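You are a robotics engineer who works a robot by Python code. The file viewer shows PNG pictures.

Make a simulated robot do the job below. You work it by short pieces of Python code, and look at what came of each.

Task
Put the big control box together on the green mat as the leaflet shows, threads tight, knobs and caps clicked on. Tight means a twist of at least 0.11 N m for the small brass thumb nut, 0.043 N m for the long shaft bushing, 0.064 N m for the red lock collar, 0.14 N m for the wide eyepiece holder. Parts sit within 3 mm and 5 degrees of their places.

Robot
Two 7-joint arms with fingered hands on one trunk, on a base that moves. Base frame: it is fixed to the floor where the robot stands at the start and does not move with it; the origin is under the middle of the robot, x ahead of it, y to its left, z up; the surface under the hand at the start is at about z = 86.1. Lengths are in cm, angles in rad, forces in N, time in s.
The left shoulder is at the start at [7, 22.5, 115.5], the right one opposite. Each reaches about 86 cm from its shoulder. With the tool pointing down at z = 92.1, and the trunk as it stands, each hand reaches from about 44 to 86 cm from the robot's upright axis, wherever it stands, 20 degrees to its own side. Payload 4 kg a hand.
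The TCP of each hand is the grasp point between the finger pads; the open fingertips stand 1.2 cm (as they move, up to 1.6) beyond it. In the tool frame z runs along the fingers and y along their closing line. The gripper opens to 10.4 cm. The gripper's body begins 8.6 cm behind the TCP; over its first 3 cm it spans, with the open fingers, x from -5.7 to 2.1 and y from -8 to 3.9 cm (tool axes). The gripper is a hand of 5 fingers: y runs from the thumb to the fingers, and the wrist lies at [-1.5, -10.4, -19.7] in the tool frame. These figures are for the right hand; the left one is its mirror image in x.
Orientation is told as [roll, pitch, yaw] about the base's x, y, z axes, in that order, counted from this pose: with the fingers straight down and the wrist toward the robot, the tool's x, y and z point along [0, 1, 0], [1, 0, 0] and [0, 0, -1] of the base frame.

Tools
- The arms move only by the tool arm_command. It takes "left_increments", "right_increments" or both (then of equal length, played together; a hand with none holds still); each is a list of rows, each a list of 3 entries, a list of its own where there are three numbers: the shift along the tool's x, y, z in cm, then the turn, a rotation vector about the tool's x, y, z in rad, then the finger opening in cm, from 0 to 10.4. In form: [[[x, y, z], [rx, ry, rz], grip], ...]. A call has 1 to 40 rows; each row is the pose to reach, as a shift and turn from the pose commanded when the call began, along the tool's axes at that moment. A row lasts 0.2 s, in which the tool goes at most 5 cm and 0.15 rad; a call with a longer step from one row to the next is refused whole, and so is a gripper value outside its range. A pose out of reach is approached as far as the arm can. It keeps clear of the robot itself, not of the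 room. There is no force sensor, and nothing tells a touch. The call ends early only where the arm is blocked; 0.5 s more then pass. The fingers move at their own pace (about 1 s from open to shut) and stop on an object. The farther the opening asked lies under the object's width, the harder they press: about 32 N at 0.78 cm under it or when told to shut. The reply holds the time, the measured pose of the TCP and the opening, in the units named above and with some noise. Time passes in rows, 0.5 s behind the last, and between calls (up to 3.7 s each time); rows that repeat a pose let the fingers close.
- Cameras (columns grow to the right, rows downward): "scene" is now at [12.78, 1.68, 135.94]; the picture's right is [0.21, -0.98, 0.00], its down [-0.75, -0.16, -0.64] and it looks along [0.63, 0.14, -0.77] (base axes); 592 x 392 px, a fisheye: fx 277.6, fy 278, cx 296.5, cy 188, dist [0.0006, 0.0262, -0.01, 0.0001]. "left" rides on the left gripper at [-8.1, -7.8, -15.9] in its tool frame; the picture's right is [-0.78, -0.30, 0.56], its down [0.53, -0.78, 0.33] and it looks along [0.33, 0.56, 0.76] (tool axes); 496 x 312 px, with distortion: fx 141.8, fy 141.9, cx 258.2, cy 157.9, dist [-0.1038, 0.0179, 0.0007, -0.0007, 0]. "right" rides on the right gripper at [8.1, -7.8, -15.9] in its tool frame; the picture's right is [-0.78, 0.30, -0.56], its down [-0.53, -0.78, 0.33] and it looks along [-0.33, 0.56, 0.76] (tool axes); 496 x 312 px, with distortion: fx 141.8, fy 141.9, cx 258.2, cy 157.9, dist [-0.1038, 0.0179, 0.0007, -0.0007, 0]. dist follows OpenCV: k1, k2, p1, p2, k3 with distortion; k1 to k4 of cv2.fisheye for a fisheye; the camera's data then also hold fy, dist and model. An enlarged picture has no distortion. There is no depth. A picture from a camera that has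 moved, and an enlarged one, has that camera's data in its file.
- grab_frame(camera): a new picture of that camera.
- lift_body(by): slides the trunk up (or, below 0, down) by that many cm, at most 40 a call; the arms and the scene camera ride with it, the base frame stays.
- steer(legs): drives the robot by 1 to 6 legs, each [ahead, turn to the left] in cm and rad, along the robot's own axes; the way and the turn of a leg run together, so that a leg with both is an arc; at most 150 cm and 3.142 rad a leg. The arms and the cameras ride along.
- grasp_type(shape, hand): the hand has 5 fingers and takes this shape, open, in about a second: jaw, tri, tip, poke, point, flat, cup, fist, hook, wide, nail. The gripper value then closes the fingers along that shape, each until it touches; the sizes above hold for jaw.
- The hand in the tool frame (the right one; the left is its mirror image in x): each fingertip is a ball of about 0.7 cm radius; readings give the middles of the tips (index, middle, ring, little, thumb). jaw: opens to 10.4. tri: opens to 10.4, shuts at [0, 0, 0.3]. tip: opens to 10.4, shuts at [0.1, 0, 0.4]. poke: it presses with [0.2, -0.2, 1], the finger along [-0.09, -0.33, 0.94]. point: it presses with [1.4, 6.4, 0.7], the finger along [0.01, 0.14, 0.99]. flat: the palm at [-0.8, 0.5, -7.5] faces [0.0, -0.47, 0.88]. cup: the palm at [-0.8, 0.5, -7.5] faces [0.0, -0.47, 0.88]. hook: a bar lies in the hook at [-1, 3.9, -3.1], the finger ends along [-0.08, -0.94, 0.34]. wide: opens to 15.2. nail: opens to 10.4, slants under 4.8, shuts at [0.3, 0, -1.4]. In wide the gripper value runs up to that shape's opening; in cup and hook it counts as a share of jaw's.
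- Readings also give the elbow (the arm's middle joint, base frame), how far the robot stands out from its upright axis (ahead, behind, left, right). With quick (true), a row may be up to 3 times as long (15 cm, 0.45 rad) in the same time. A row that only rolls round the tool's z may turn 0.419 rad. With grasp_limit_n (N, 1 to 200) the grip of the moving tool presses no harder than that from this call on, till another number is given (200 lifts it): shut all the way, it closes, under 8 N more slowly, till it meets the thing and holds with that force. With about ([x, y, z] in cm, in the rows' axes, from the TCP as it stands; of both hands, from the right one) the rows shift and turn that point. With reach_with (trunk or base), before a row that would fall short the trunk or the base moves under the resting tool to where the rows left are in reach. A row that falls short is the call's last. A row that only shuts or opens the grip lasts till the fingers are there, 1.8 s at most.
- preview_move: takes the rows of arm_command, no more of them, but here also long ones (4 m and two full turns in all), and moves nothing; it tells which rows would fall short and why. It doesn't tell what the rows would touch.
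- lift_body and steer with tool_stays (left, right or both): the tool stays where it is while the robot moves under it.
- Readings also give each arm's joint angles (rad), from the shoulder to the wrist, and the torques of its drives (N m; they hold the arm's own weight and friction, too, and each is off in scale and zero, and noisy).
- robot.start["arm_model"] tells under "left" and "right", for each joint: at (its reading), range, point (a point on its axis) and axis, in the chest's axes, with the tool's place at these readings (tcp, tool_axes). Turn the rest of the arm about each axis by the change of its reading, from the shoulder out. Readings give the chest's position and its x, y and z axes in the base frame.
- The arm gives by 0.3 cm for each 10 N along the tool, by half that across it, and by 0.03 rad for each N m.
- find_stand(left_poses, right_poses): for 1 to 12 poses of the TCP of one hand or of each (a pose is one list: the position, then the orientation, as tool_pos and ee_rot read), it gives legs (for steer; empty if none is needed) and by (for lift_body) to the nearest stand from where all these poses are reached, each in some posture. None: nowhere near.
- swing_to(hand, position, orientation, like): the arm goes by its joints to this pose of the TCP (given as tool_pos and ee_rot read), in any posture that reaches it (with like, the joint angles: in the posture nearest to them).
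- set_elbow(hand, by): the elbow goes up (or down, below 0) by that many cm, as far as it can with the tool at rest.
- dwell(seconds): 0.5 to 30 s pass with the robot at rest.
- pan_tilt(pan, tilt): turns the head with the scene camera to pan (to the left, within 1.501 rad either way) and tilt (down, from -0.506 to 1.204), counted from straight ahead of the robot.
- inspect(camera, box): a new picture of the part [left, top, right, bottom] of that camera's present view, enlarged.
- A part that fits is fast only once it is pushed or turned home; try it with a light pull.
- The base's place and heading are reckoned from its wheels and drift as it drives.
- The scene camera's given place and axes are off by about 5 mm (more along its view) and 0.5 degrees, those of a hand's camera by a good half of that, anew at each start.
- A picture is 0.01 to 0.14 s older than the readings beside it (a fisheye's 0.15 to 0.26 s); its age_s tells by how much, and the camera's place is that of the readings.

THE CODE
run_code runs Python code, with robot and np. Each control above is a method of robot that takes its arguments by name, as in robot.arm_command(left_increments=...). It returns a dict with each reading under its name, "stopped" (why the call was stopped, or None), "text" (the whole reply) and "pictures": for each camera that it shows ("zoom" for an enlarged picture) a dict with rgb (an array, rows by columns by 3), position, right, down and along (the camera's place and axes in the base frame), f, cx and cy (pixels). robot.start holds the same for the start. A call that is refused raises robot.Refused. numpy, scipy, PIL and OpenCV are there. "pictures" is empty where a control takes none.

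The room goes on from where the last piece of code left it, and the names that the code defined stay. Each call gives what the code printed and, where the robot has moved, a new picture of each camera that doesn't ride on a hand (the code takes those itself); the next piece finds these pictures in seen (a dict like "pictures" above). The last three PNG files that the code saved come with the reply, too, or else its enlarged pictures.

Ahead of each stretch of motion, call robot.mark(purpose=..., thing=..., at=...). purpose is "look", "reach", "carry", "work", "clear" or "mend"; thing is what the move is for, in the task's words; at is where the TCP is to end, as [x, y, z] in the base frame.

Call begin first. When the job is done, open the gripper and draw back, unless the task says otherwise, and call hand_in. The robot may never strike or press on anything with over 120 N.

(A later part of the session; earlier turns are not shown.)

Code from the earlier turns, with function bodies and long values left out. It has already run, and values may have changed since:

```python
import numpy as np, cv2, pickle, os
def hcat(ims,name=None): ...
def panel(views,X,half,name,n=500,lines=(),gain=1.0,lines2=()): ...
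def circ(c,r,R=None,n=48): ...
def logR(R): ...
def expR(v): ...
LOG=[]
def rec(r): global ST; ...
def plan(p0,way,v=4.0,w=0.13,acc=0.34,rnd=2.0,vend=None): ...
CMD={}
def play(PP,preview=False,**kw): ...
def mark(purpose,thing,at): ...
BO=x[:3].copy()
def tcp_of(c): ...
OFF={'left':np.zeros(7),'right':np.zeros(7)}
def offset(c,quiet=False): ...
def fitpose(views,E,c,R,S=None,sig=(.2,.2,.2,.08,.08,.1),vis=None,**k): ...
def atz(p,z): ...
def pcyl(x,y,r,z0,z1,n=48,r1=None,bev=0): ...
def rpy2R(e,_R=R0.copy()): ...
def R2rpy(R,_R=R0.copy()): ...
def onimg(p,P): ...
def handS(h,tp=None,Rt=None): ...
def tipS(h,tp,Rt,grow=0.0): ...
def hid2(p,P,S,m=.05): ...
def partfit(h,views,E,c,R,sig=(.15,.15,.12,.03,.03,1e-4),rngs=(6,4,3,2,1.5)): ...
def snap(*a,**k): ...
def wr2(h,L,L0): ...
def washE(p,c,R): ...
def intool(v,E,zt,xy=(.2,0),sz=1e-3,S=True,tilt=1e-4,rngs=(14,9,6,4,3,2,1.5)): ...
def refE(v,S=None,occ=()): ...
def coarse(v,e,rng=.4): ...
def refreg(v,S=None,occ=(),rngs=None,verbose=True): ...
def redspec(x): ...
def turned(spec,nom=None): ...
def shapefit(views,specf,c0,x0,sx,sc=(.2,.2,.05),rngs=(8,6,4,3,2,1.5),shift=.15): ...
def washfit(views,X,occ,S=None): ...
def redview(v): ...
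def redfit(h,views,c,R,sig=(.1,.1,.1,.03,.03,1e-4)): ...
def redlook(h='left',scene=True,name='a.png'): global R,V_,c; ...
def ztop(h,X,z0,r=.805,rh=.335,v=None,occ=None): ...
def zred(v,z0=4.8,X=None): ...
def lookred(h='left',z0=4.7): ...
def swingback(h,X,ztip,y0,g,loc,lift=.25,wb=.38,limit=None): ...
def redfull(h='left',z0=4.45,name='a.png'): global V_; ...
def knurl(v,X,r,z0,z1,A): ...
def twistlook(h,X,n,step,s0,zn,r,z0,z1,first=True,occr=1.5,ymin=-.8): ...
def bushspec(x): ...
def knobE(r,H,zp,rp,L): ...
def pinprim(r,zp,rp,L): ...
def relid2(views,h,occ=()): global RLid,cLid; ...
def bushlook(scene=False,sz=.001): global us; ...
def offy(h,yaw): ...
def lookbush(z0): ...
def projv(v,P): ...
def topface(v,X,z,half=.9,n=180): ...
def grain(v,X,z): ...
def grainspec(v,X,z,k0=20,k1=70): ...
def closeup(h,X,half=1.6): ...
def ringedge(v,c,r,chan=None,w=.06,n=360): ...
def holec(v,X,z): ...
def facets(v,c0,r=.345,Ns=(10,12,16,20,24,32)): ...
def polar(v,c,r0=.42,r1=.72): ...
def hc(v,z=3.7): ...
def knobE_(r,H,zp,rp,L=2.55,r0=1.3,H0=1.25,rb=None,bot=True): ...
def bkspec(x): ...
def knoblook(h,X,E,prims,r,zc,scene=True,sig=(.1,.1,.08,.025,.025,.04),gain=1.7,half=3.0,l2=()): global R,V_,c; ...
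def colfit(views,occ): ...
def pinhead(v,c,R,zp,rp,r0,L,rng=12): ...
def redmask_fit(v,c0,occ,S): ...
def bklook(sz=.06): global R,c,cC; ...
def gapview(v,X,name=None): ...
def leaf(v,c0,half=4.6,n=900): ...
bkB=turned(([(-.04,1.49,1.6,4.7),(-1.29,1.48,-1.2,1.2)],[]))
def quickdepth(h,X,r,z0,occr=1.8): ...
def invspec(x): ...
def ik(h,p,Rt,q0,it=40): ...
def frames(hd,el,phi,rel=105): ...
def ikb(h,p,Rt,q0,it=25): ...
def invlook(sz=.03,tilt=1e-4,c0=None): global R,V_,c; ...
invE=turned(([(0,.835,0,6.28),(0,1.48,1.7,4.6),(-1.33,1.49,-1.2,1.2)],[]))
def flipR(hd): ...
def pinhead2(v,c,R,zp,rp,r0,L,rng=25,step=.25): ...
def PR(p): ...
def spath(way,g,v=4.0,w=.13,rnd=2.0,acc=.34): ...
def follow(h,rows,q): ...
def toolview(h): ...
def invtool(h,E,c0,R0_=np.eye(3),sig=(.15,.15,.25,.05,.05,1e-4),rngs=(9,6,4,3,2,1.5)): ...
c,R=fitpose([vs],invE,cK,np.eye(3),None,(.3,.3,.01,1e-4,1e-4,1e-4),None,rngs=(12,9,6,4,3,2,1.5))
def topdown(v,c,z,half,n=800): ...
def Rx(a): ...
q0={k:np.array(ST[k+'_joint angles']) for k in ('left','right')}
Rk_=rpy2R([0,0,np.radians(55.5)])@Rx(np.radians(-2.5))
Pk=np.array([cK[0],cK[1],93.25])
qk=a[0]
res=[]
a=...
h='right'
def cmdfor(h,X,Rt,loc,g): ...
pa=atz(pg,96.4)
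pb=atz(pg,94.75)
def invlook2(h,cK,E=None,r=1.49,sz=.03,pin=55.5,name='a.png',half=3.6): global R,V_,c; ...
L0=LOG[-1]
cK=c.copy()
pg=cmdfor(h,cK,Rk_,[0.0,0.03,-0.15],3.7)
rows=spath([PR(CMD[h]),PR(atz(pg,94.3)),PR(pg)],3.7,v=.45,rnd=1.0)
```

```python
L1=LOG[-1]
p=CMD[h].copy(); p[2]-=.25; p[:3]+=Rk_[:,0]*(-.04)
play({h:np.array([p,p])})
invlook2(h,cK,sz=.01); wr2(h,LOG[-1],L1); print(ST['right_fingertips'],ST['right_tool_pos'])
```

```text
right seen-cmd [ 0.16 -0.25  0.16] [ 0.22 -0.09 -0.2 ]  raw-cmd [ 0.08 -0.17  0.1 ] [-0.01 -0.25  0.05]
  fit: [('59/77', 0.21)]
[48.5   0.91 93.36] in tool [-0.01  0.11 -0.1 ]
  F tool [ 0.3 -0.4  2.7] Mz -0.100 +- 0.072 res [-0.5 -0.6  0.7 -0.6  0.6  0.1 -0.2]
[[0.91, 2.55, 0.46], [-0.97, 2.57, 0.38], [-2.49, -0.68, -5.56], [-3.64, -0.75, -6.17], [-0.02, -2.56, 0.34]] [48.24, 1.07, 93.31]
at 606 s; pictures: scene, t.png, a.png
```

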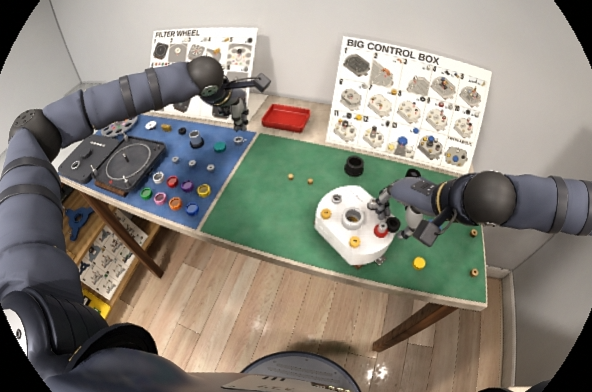

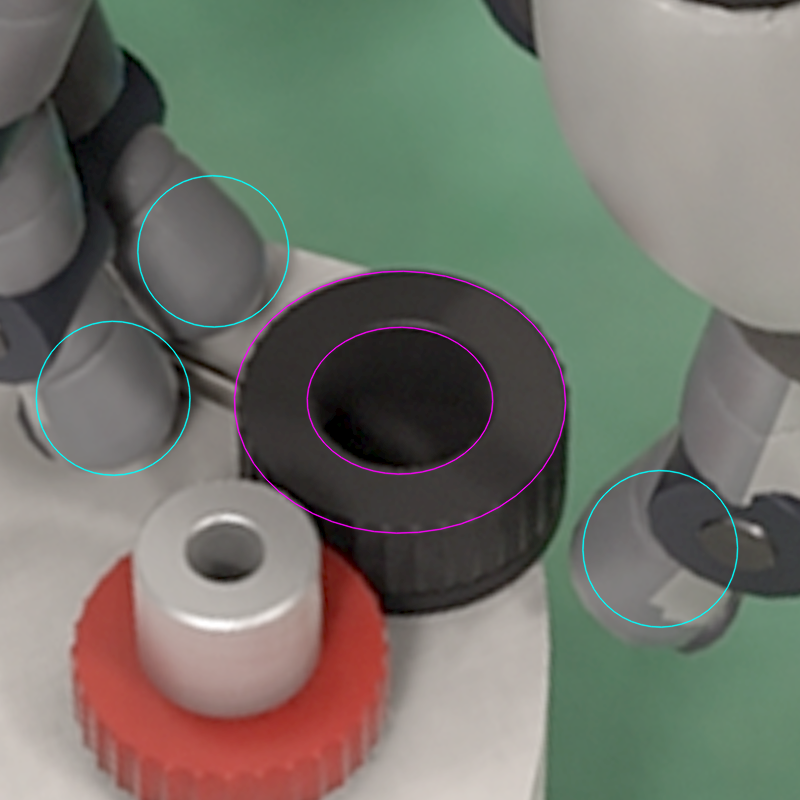

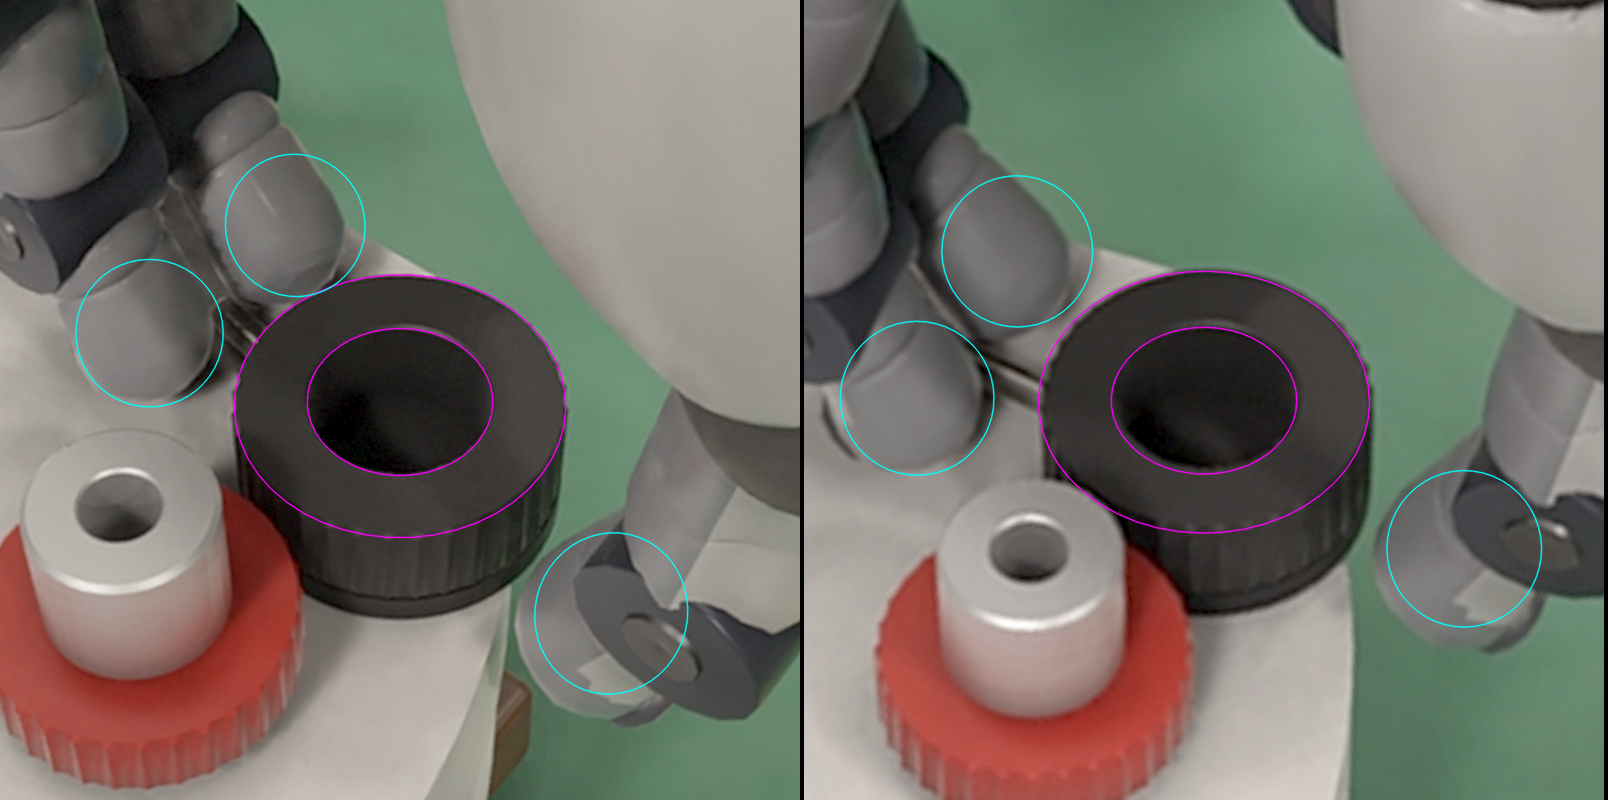

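```python
p=CMD[h].copy(); p[2]=93.32
rows=[p]+[np.r_[p[:6],g] for g in (3.0,2.62,2.28)]
play({h:np.array(rows)},grasp_limit_n=3)
invlook2(h,cK,sz=.01); wr2(h,LOG[-1],L1); print(ST['right_fingertips'],ST['right_finger_gap'],ST['right_tool_pos'])
```

```text
right seen-cmd [ 0.19 -0.26  0.01] [ 0.24  0.06 -0.22]  raw-cmd [ 0.17 -0.21 -0.05] [ 0.07 -0.12  0.04]
  fit: [('45/65', 0.17)]
[48.61  1.04 93.34] in tool [-0.01  0.27 -0.  ]
  F tool [-0.1  0.3  0. ] Mz -0.016 +- 0.071 res [-0.3  0.4 -0.2  0.7 -0.6  0.   0.2]
[[0.94, 1.86, 0.4], [-0.92, 1.97, 0.38], [-2.53, -0.68, -6.07], [-3.64, -0.82, -6.62], [-0.04, -1.82, 0.32]] 2.62 [48.42, 0.99, 93.41]
at 608 s; pictures: scene, t.png, a.png
```

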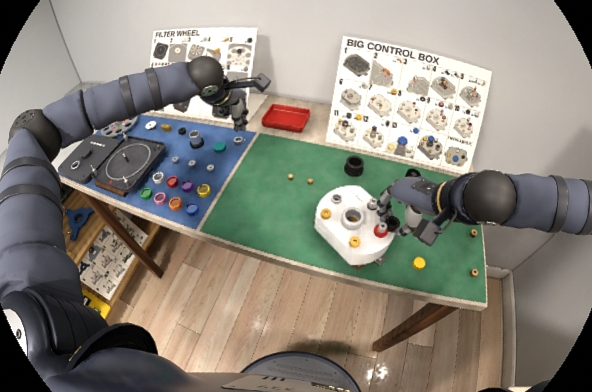

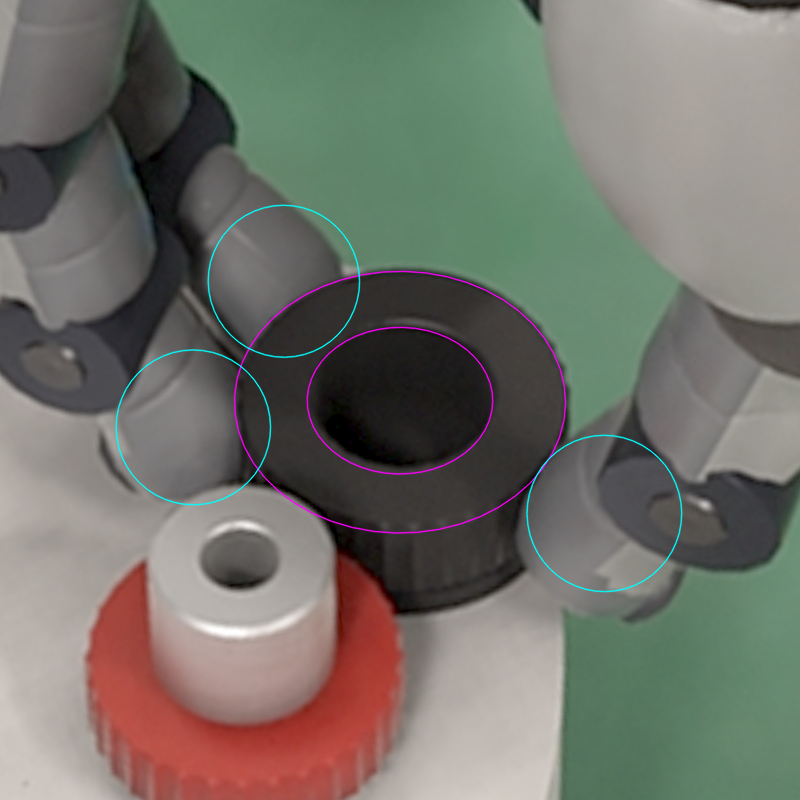

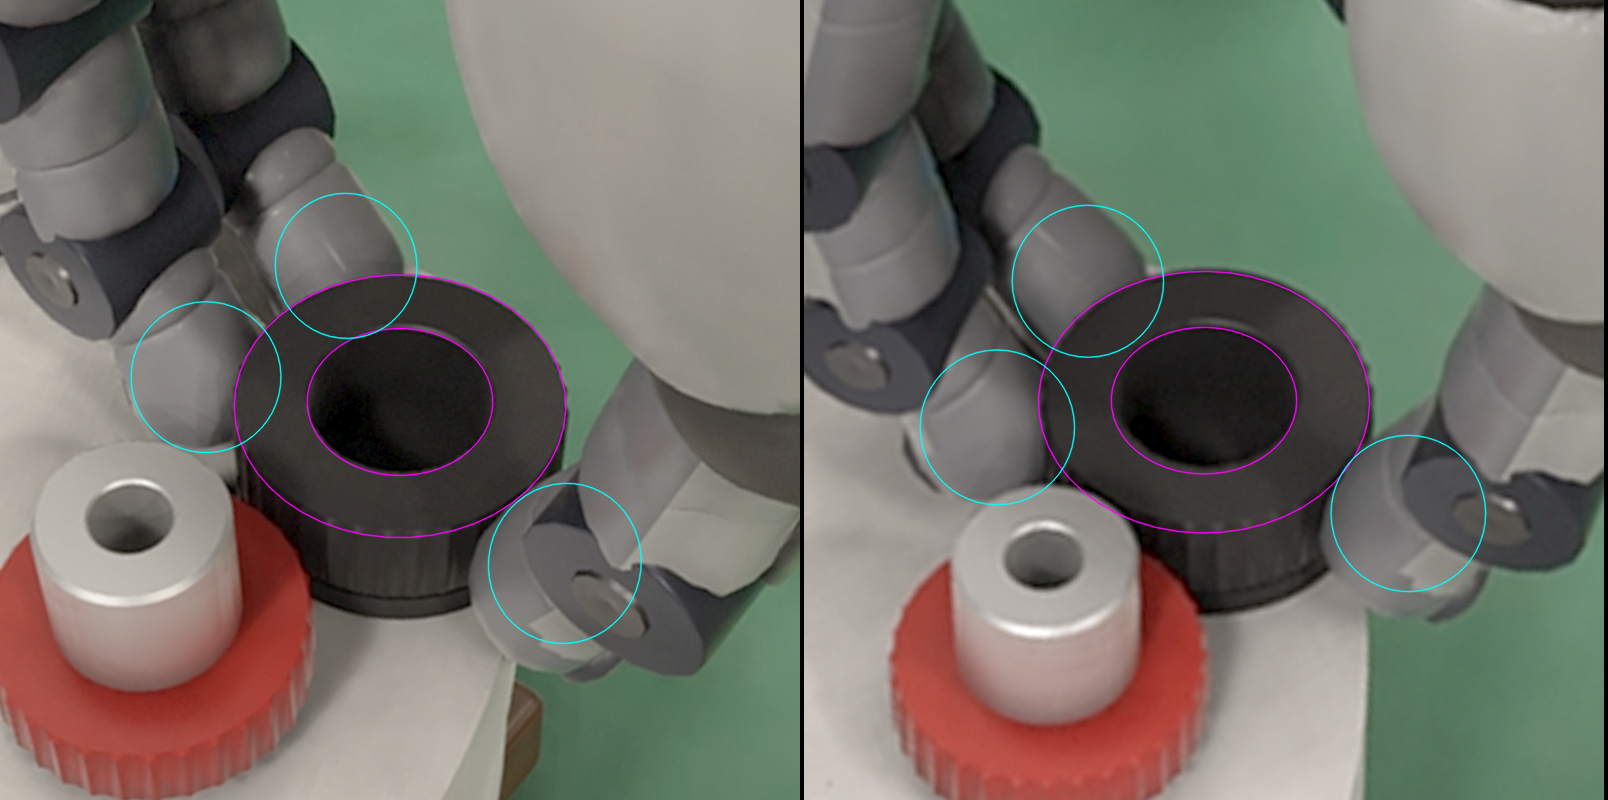

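```python
p=CMD[h].copy(); p[2]+=.55
play({h:np.vstack([plan(CMD[h],[p],v=.25),p])})
v=snap(h,BO+[1.5,-1.5,2],11,1.2,add=False); S=handS(h,*tcp_of(v)); occ=[pcyl(cK[0],cK[1],2.2,92,94.2)]; v=refreg(v,S,occ,verbose=False); offset(v); tp,Rt=tcp_of(v)
for z0 in (0,.5):
    c,R=partfit(h,[v],invE,tp+Rt@[0,.27,z0],np.eye(3),(.2,.2,.15,.03,.03,1e-4),rngs=(10,6,4,3,2,1.5)); print(c.round(2),'in tool',(Rt.T@(c-tp)).round(2),np.degrees(R[:2,2]).round(1))
vs=refreg(snap('scene',BO+[0,0,2],12,1.2,add=False),S,occ,verbose=False)
hcat([panel([w_],c,3.6,'t.png',800,gain=1.7,lines=[circ(c,1.49,R),circ(c,.835,R)]) for w_ in (v,vs)],'a.png'); print(ST['right_fingertips'],ST['right_finger_gap'],ST['right_tool_pos'])
```

```text
right seen-cmd [ 0.21 -0.24 -0.09] [ 0.27  0.06 -0.21]  raw-cmd [ 0.14 -0.14 -0.12] [ 0.12 -0.08  0.08]
  fit: [('51/60', 0.29)]
[48.62  1.03 93.84] in tool [-0.01  0.24 -0.06] [ 3.6 -1.6]
  fit: [('14/60', 0.37)]
[48.35  0.97 94.17] in tool [ 0.18  0.05 -0.39] [25.6  4.3]
[[0.94, 1.86, 0.4], [-0.92, 1.97, 0.38], [-2.45, -0.55, -6.02], [-3.64, -0.82, -6.62], [-0.04, -1.82, 0.32]] 2.56 [48.31, 0.99, 93.8]
at 609 s; pictures: scene, t.png, a.png
```

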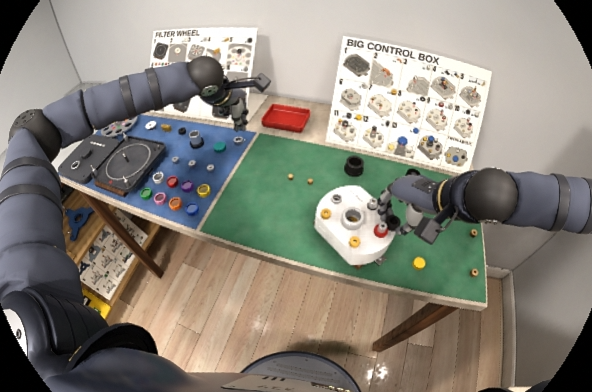

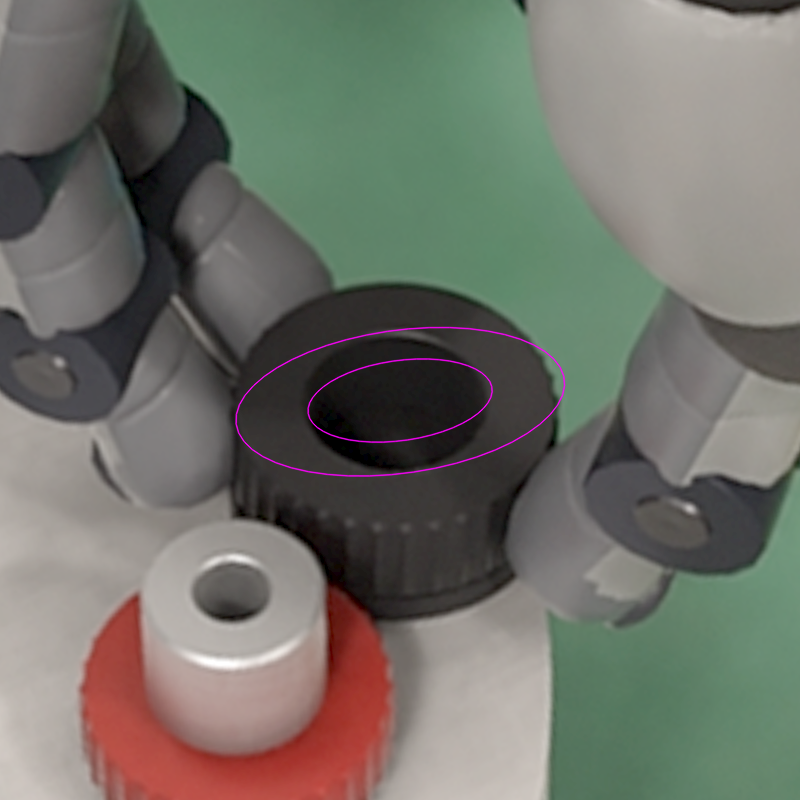

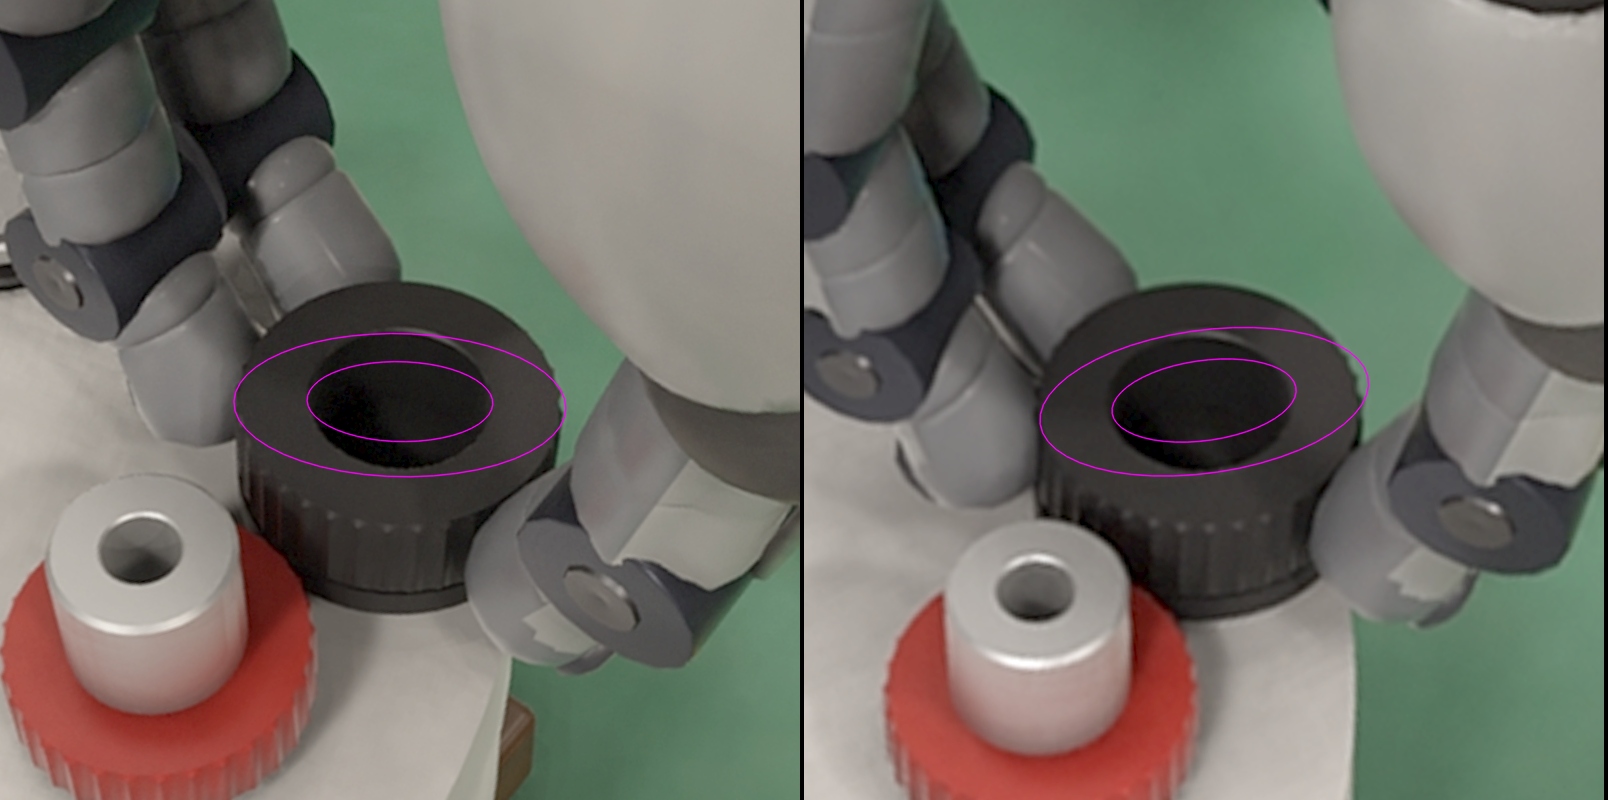

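```python
Xh=np.array([55.,19,105]); Ra,Rr=frames(97,12,90,-102)
Rg=Ra@Rx(np.radians(-2.5))
locK=np.array([-0.01,0.25,-0.04])       # bore face centre in the giver's frame
def hull(h,p):
    s=1 if h=='right' else -1
    B=np.array([[x*s,y,z] for x in(-5.8,2.4) for y in(-6.8,5) for z in(-3.5,-12.9)]+[[8.1*s+dx,-7.8+dy,-15.9] for dx in(-3,3) for dy in(-3,3)]+[[-1.5*s+dx,-10.4+dy,-19.7] for dx in(-5,5) for dy in(-5,5)]+[[0,3,1.2],[0,-3,1.2]])
    return B@rpy2R(p[3:6]).T+p[:3]
pR=np.r_[Xh-Rg@locK,R2rpy(Rg),2.28]
ctop=Xh+1.3*Ra[:,2]                      # top face centre of the knob
pL=np.r_[ctop-Rr@[0,.05,3.6],R2rpy(Rr),3.9]
rR=spath([PR(CMD['right']),PR(atz(CMD['right'],98.5)),PR(pR)],2.28,v=2.5,w=.12,rnd=3)
rL=spath([PR(CMD['left']),(pL[:3]-3*Rr[:,2],Rr),PR(pL)],3.9,v=1.5,w=.07,rnd=3); print(len(rR),len(rL))
for hh,rw in(('right',rR),('left',rL)):
    print(hh,[round(hull(hh,p)[:,2].min(),1) for p in rw[::2]],max(hull(hh,p)[:,0].max() for p in rw).round(1))
n=max(len(rR),len(rL)); pad=lambda r,n:np.vstack([r]+[r[-1:]]*(n-len(r)))
print([round(np.linalg.norm(a[:3]-b[:3]),1) for a,b in zip(pad(rR,n),pad(rL,n))])
print(play({'right':rR,'left':rL},preview=True))
```

```text
27 25
right [np.float64(93.4), np.float64(96.4), np.float64(97.8), np.float64(98.2), np.float64(98.5), np.float64(98.5), np.float64(97.7), np.float64(97.2), np.float64(96.9), np.float64(96.9), np.float64(97.2), np.float64(97.6), np.float64(97.9), np.float64(98.2)] 68.8
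left [np.float64(95.0), np.float64(95.8), np.float64(96.9), np.float64(97.9), np.float64(98.9), np.float64(100.0), np.float64(100.0), np.float64(100.1), np.float64(100.1), np.float64(100.2), np.float64(100.3), np.float64(100.1), np.float64(99.8)] 62.5
[np.float64(41.6), np.float64(41.1), np.float64(39.9), np.float64(38.7), np.float64(37.1), np.float64(35.6), np.float64(34.0), np.float64(32.4), np.float64(30.9), np.float64(29.3), np.float64(27.8), np.float64(26.2), np.float64(24.6), np.float64(23.1), np.float64(21.6), np.float64(20.0), np.float64(18.5), np.float64(17.0), np.float64(15.5), np.float64(14.0), np.float64(12.4), np.float64(10.7), np.float64(8.8), np.float64(7.0), np.float64(5.7), np.float64(5.1), np.float64(4.9)]
every row is in reach
left fingertips at the last pose, as now bent (base frame): [[54.2, 23.2, 106.7], [54.3, 23.8, 105.0], [53.6, 30.6, 104.8], [53.7, 31.3, 103.8], [54.7, 23.7, 106.2]]
right fingertips at the last pose, as now bent (base frame): [[55.8, 19.8, 103.4], [54.0, 19.6, 103.3], [53.3, 12.7, 104.9], [52.2, 11.9, 104.9], [55.0, 18.9, 107.2]]
at 609 s; pictures: scene
```

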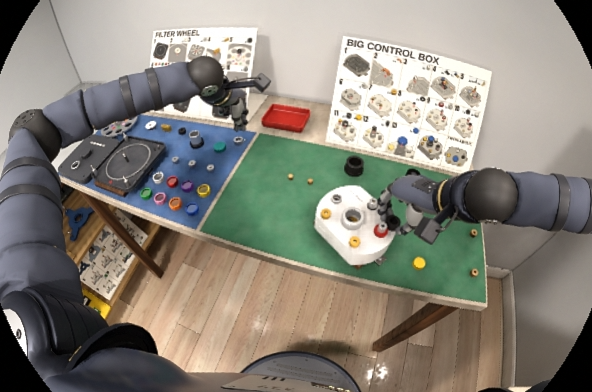

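```python
pL2=np.r_[ctop-Rr@[0,.05,-.15],R2rpy(Rr),3.6]
rL2=np.vstack([pad(rL,n),spath([PR(pL),PR(pL2)],3.6,v=1.5)])
print(len(rL2),play({'right':pad(rR,len(rL2)),'left':rL2},preview=True))
```

```text
32 every row is in reach
left fingertips at the last pose, as now bent (base frame): [[54.6, 19.6, 105.9], [54.7, 20.1, 104.2], [54.0, 27.0, 104.0], [54.1, 27.6, 103.0], [55.1, 20.0, 105.4]]
right fingertips at the last pose, as now bent (base frame): [[55.8, 19.8, 103.4], [54.0, 19.6, 103.3], [53.3, 12.7, 104.9], [52.2, 11.9, 104.9], [55.0, 18.9, 107.2]]
at 609 s; pictures: scene
```

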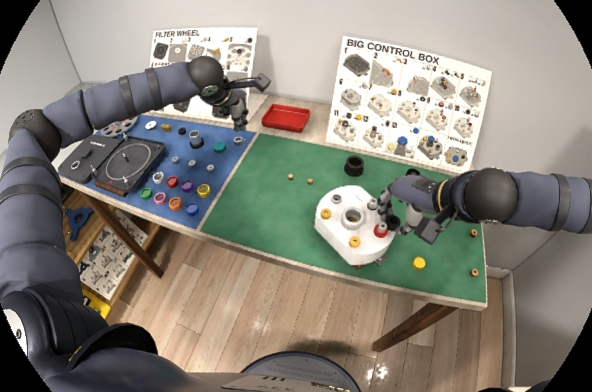

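```python
mark('mend','black knob',pR[:3])
n=max(len(rR),len(rL))+1
play({'right':pad(rR,n),'left':pad(rL,n)})
for hh in('right','left'): print(ST[hh+'_tool_pos'],CMD[hh][:3].round(2),ST[hh+'_fingertips'],ST[hh+'_finger_gap'],ST[hh+'_joint angles'])
Xm=Xh+.65*Ra[:,2]
VR=snap('right',Xm,4.5,1.0,add=False); VL=snap('left',Xm,4.5,1.0,add=False); VS=snap('scene',Xm,5,1.0,add=False)
hcat([panel([w_],Xm,4.2,'t.png',650,gain=1.7,lines=[circ(Xh,1.49,Ra),circ(ctop,1.49,Ra)]) for w_ in (VR,VL,VS)],'a.png')
```

```text
[55.04, 19.14, 105.2] [ 55.01  19.   105.25] [[0.94, 1.86, 0.4], [-0.95, 1.97, 0.24], [-2.45, -0.55, -6.02], [-3.64, -0.82, -6.62], [0.11, -1.9, 0.18]] 2.66 [1.772, 0.661, -1.941, 1.751, -0.482, 0.414, -1.114]
[54.23, 23.81, 106.1] [ 54.37  23.75 106.01] [[-0.81, 2.63, 0.43], [0.83, 2.63, 0.4], [2.46, -0.74, -5.57], [3.66, -0.82, -6.27], [-0.05, -2.74, 0.32]] 3.86 [0.944, 0.976, -1.014, 1.787, 2.491, -0.401, 0.044]
at 615 s; pictures: scene, t.png, a.png
```

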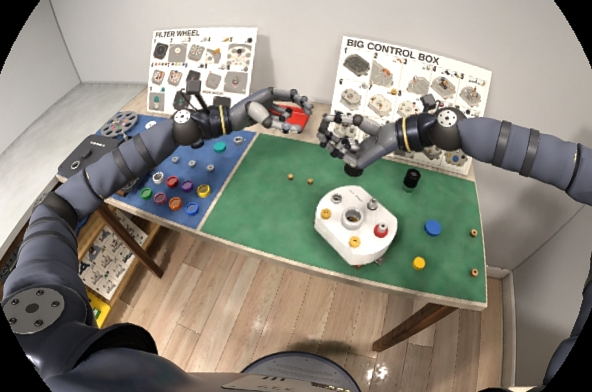

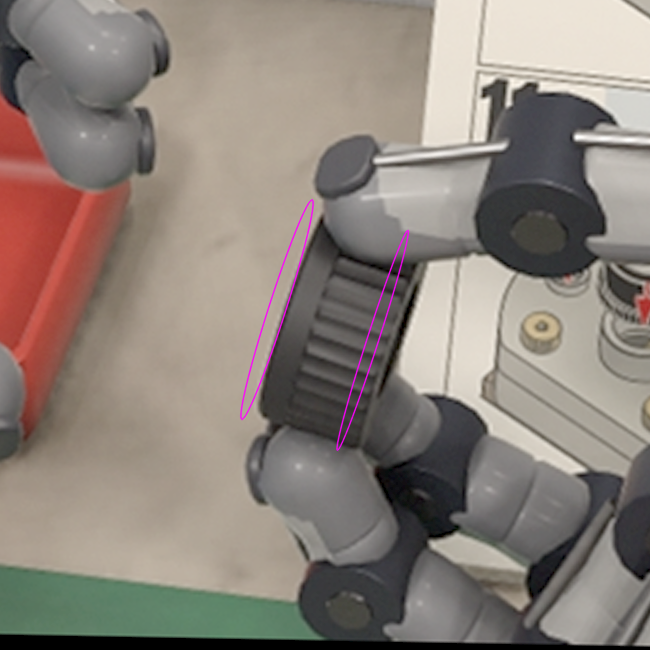

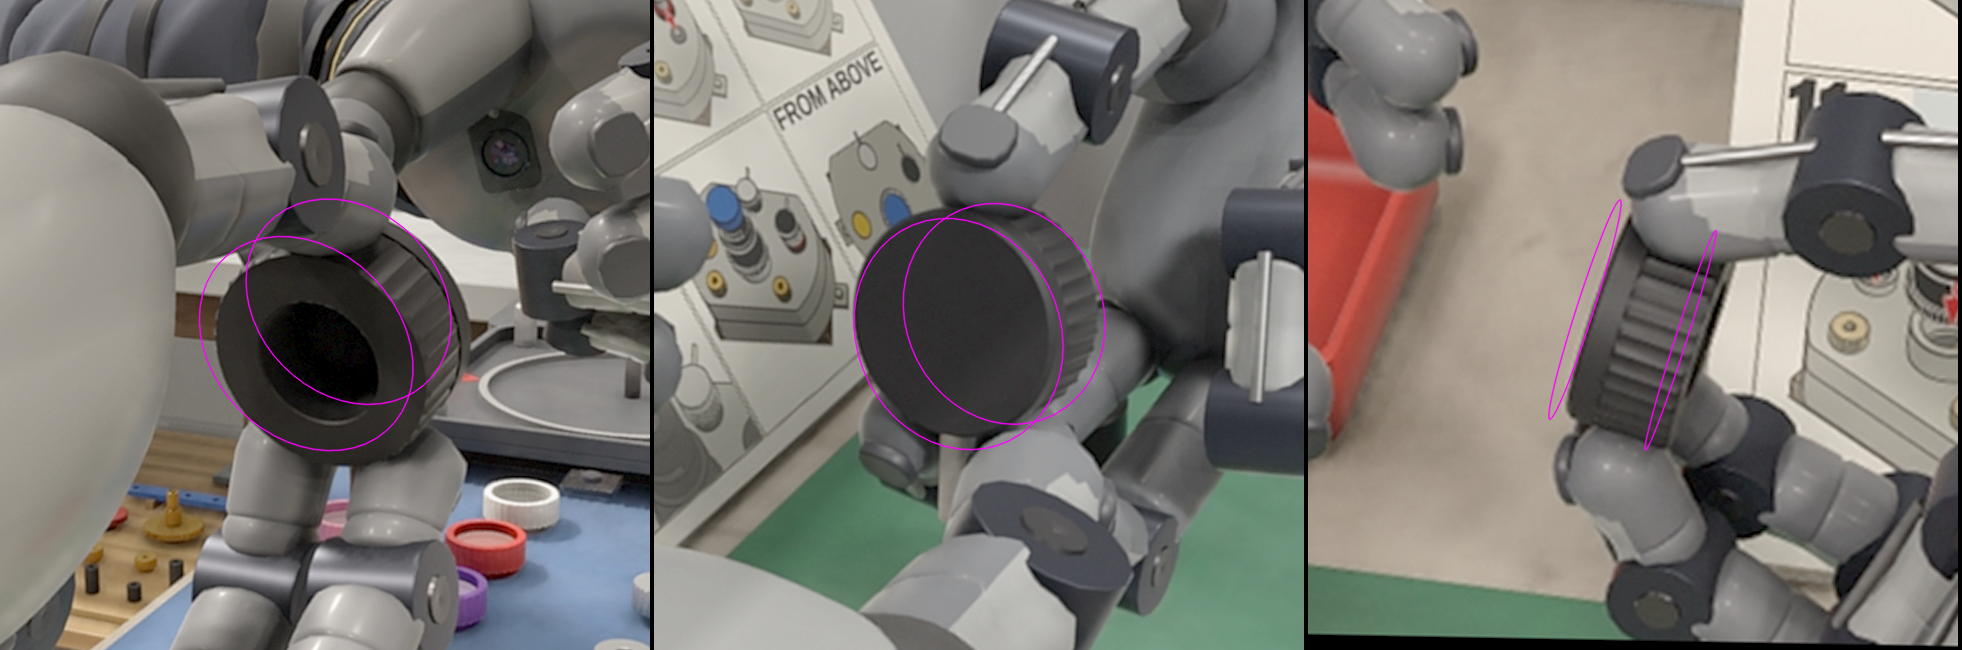

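```python
Rkn=np.c_[Ra[:,1],np.cross(Ra[:,2],Ra[:,1]),Ra[:,2]]     # knob frame: x pointer, z out of its top
def bothS(vR,vL):
    return np.vstack([tipS('right',*tcp_of(vR),.12),tipS('left',*tcp_of(vL),.12)])
Sb=bothS(VR,VL)
def kfit(v,E,c,R,sig,S,rngs=(10,6,4,3,2,1.5)):
    return fitpose([v],E,c,R,None,sig,lambda p,P:~hid2(p,P,S)&onimg(p,P),rngs=rngs)
tpL,RtL=tcp_of(VL); tpR,RtR=tcp_of(VR)
cL,RL=kfit(VL,bkB,ctop,Rkn,(.3,.3,.3,.04,.04,.04),Sb); print('left frame',(RtL.T@(cL-tpL)).round(2),'axis',np.degrees(RtL.T@RL[:,2])[:2].round(1),'world',cL.round(2))
cR_,RR_=kfit(VR,invE,Xh,Rkn@np.diag([1.,-1,-1]),(.3,.3,.3,.04,.04,.04),Sb); print('right frame',(RtR.T@(cR_-tpR)).round(2),'axis',np.degrees(RtR.T@RR_[:,2])[:2].round(1),'world top',(cR_-1.3*RR_[:,2]).round(2))
print('axes',RL[:,2].round(3),-RR_[:,2].round(3),Ra[:,2].round(3))
RL2,s1,s2=pinhead2(VL,cL,RL,-.32,.17,1.49,2.65,rng=15); n_=RtL.T@RL2[:,0]; print('pin from left +y toward +x',np.degrees(np.arctan2(n_[0],n_[1])).round(1),s1,s2)
def tipcirc(w_,hh,tp,Rt): return [circ(tp+Rt@np.array(ST[hh+'_fingertips'][i]),.7,np.c_[w_['right'],w_['down'],w_['along']]) for i in (0,1,4)]
hcat([panel([w_],Xm+1.2*Ra[:,2],4.6,'t.png',650,gain=1.7,lines=[circ(cc,1.49,RL),circ(cc-1.3*RL[:,2],1.49,RL)],lines2=tipcirc(w_,'left',tpL,RtL)+tipcirc(w_,'right',tpR,RtR)) for w_,cc in ((VR,cR_-1.3*RR_[:,2]),(VL,cL),(VS,cL))],'a.png')
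```

```text
fit: [('38/40', 0.13)]
left frame [0.09 0.27 3.99] axis [-0.2  0.9] world [ 55.16  19.9  105.18]
  fit: [('49/57', 0.26)]
right frame [ 0.03  0.24 -0.09] axis [-2.3  3.6] world top [ 55.2   20.14 105.16]
axes [-0.11  0.97  0.22] [-0.07  0.97  0.23] [-0.12  0.97  0.21]
pin from left +y toward +x 103.9 12.397467 5.7566166
at 615 s; pictures: t.png, a.png
```

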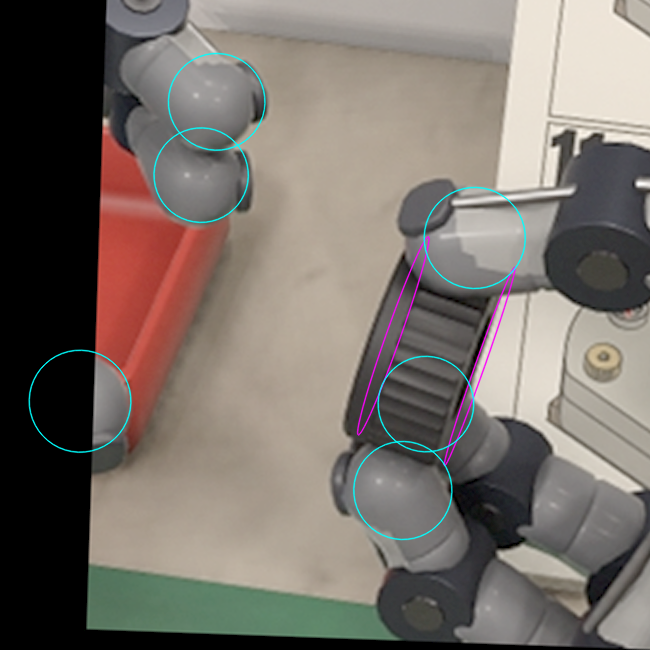

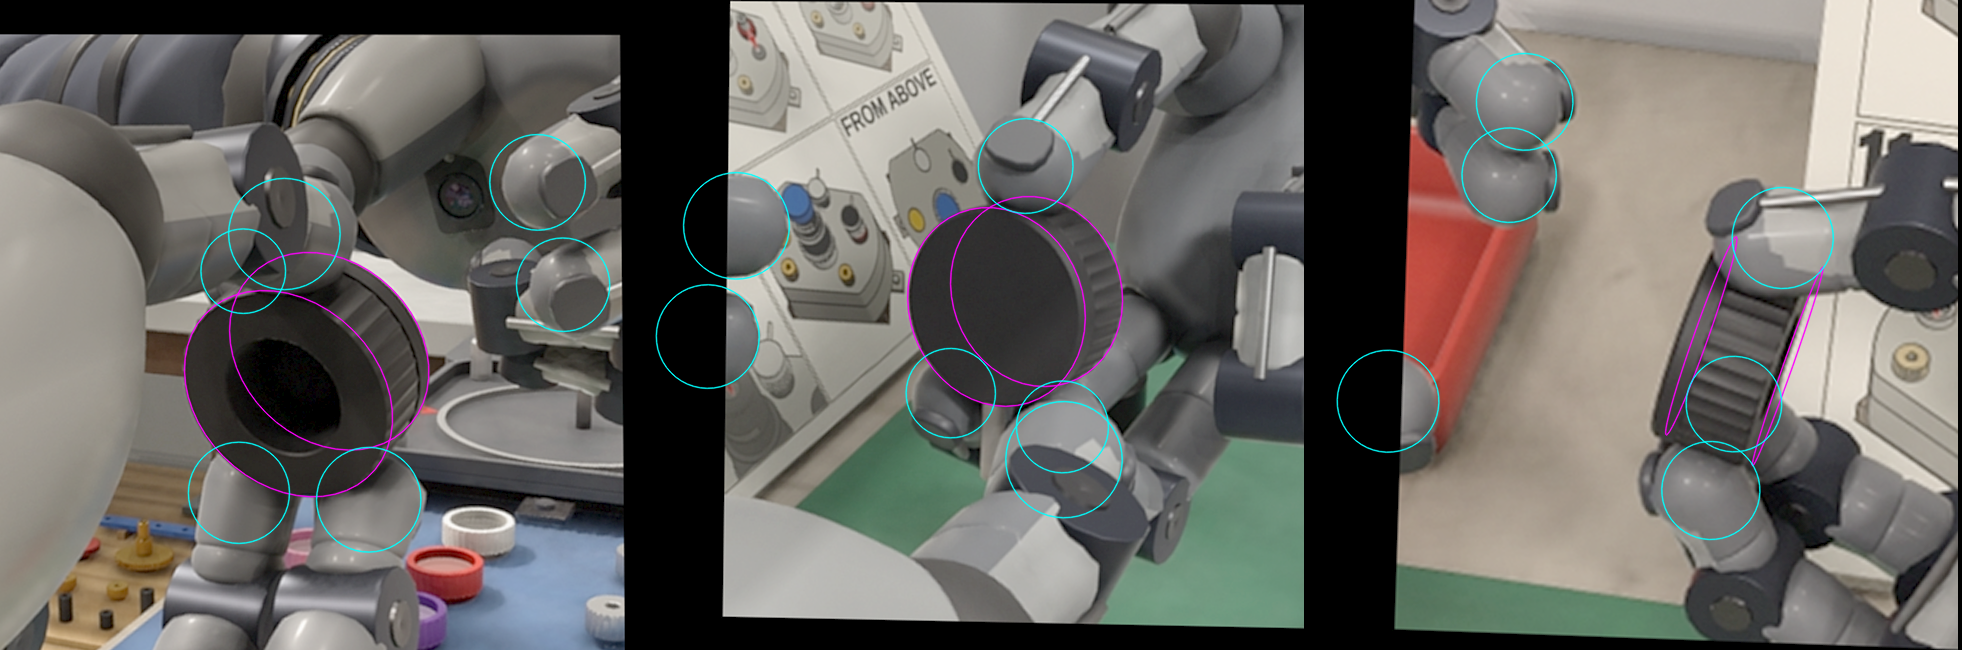

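```python
RtLc=rpy2R(CMD['left'][3:6]); p=CMD['left'].copy(); p[:3]+=RtLc@[-.01,.07,3.85]; p[6]=3.5
mark('mend','black knob',p[:3])
rows=spath([PR(CMD['left']),PR(p)],3.5,v=1.0); play({'left':np.vstack([rows,p])})
def hlook(giver,recv,Xm,r=1.475,H=1.3,E=None,loc=(0,.1,-.12),fit=True):
    global VR,VL,VS,cL,RL,tpL,RtL
    VG=snap(giver,Xm,4.5,1.0,add=False); VL=snap(recv,Xm,4.5,1.0,add=False); VS=snap('scene',Xm,5,1.0,add=False); VR=VG
    tpL,RtL=tcp_of(VL); tpG,RtG=tcp_of(VG); Sb=np.vstack([tipS(giver,tpG,RtG,.12),tipS(recv,tpL,RtL,.12)])
    cL=tpL+RtL@np.array(loc); RL=RtL@np.diag([1.,-1,-1])
    if fit: cL,RL=kfit(VL,E or bkB,cL,RL,(.2,.2,.15,.04,.04,.001),Sb); print('receiver frame',(RtL.T@(cL-tpL)).round(2),'axis',np.degrees(RtL.T@RL[:,2])[:2].round(1))
    hcat([panel([w_],Xm,3.8,'t.png',650,gain=1.7,lines=[circ(cL,r,RL),circ(cL-H*RL[:,2],r,RL)],lines2=tipcirc(w_,recv,tpL,RtL)) for w_ in (VG,VL,VS)],'a.png')
    for hh in (giver,recv): print(hh,np.array(ST[hh+'_fingertips'])[[0,1,4]].tolist(),ST[hh+'_finger_gap'])
hlook('right','left',Xm)
```

```text
fit: [('34/39', 0.25)]
receiver frame [ 0.05  0.13 -0.04] axis [0.9 0.2]
right [[0.94, 1.86, 0.4], [-0.95, 1.97, 0.24], [0.18, -1.96, 0.39]] 2.54
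left [[-0.92, 2.41, 0.44], [0.84, 2.43, 0.4], [0.05, -2.47, 0.34]] 3.65
at 617 s; pictures: scene, t.png, a.png
```

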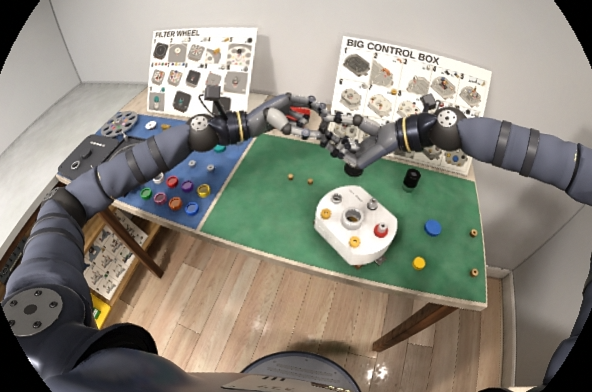

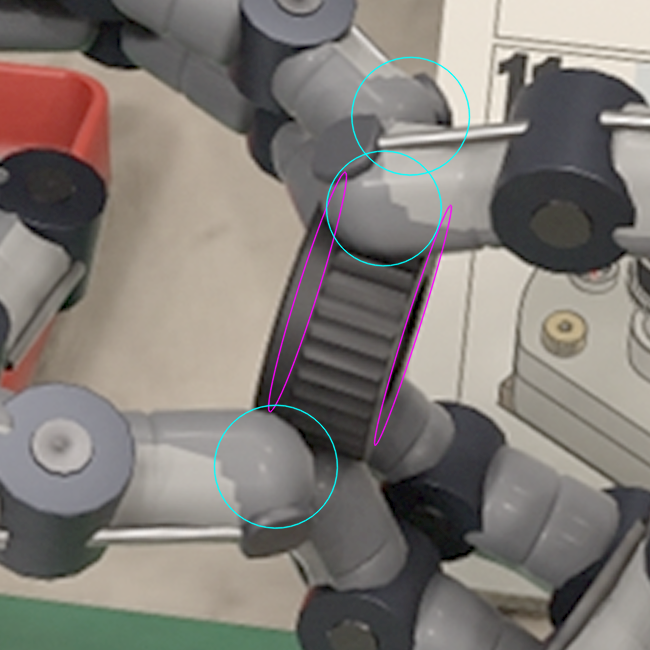

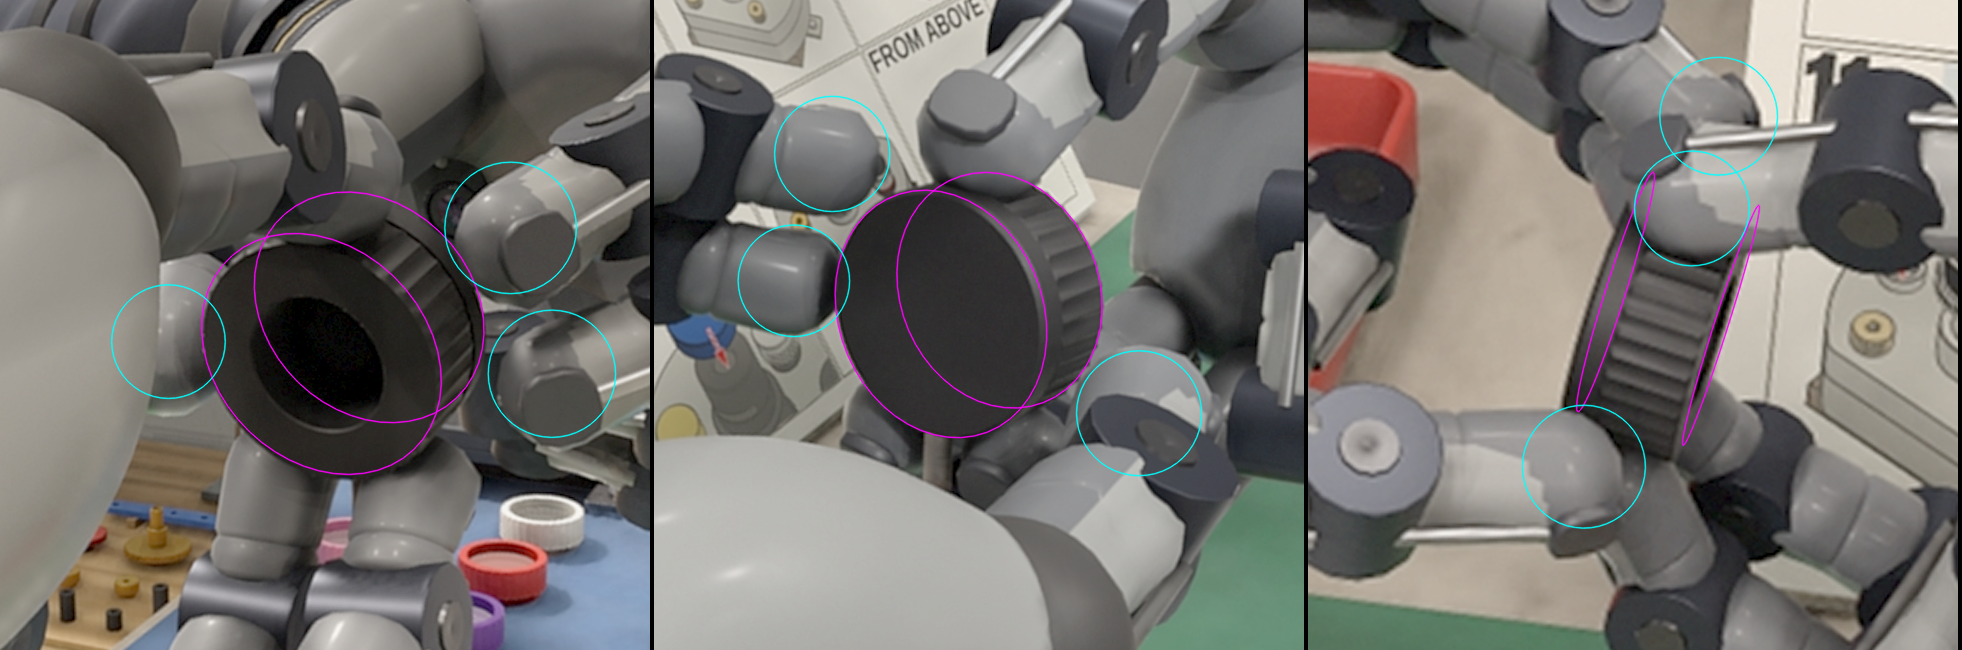

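```python
p=CMD['left'].copy(); p[:3]+=RtLc@[.02,.0,.17]
play({'left':np.array([p,p]+[np.r_[p[:6],g] for g in (2.95,2.6,2.2)])},grasp_limit_n=4)
hlook('right','left',Xm,loc=(0,.15,-.2))
```

```text
fit: [('24/27', 0.18)]
receiver frame [ 0.06  0.13 -0.24] axis [ 0.9 -0.1]
right [[0.94, 1.86, 0.4], [-0.95, 1.97, 0.24], [0.18, -1.96, 0.39]] 2.54
left [[-0.95, 2.03, 0.39], [0.78, 1.98, 0.42], [0.0, -2.18, 0.32]] 2.66
at 619 s; pictures: scene, t.png, a.png
```

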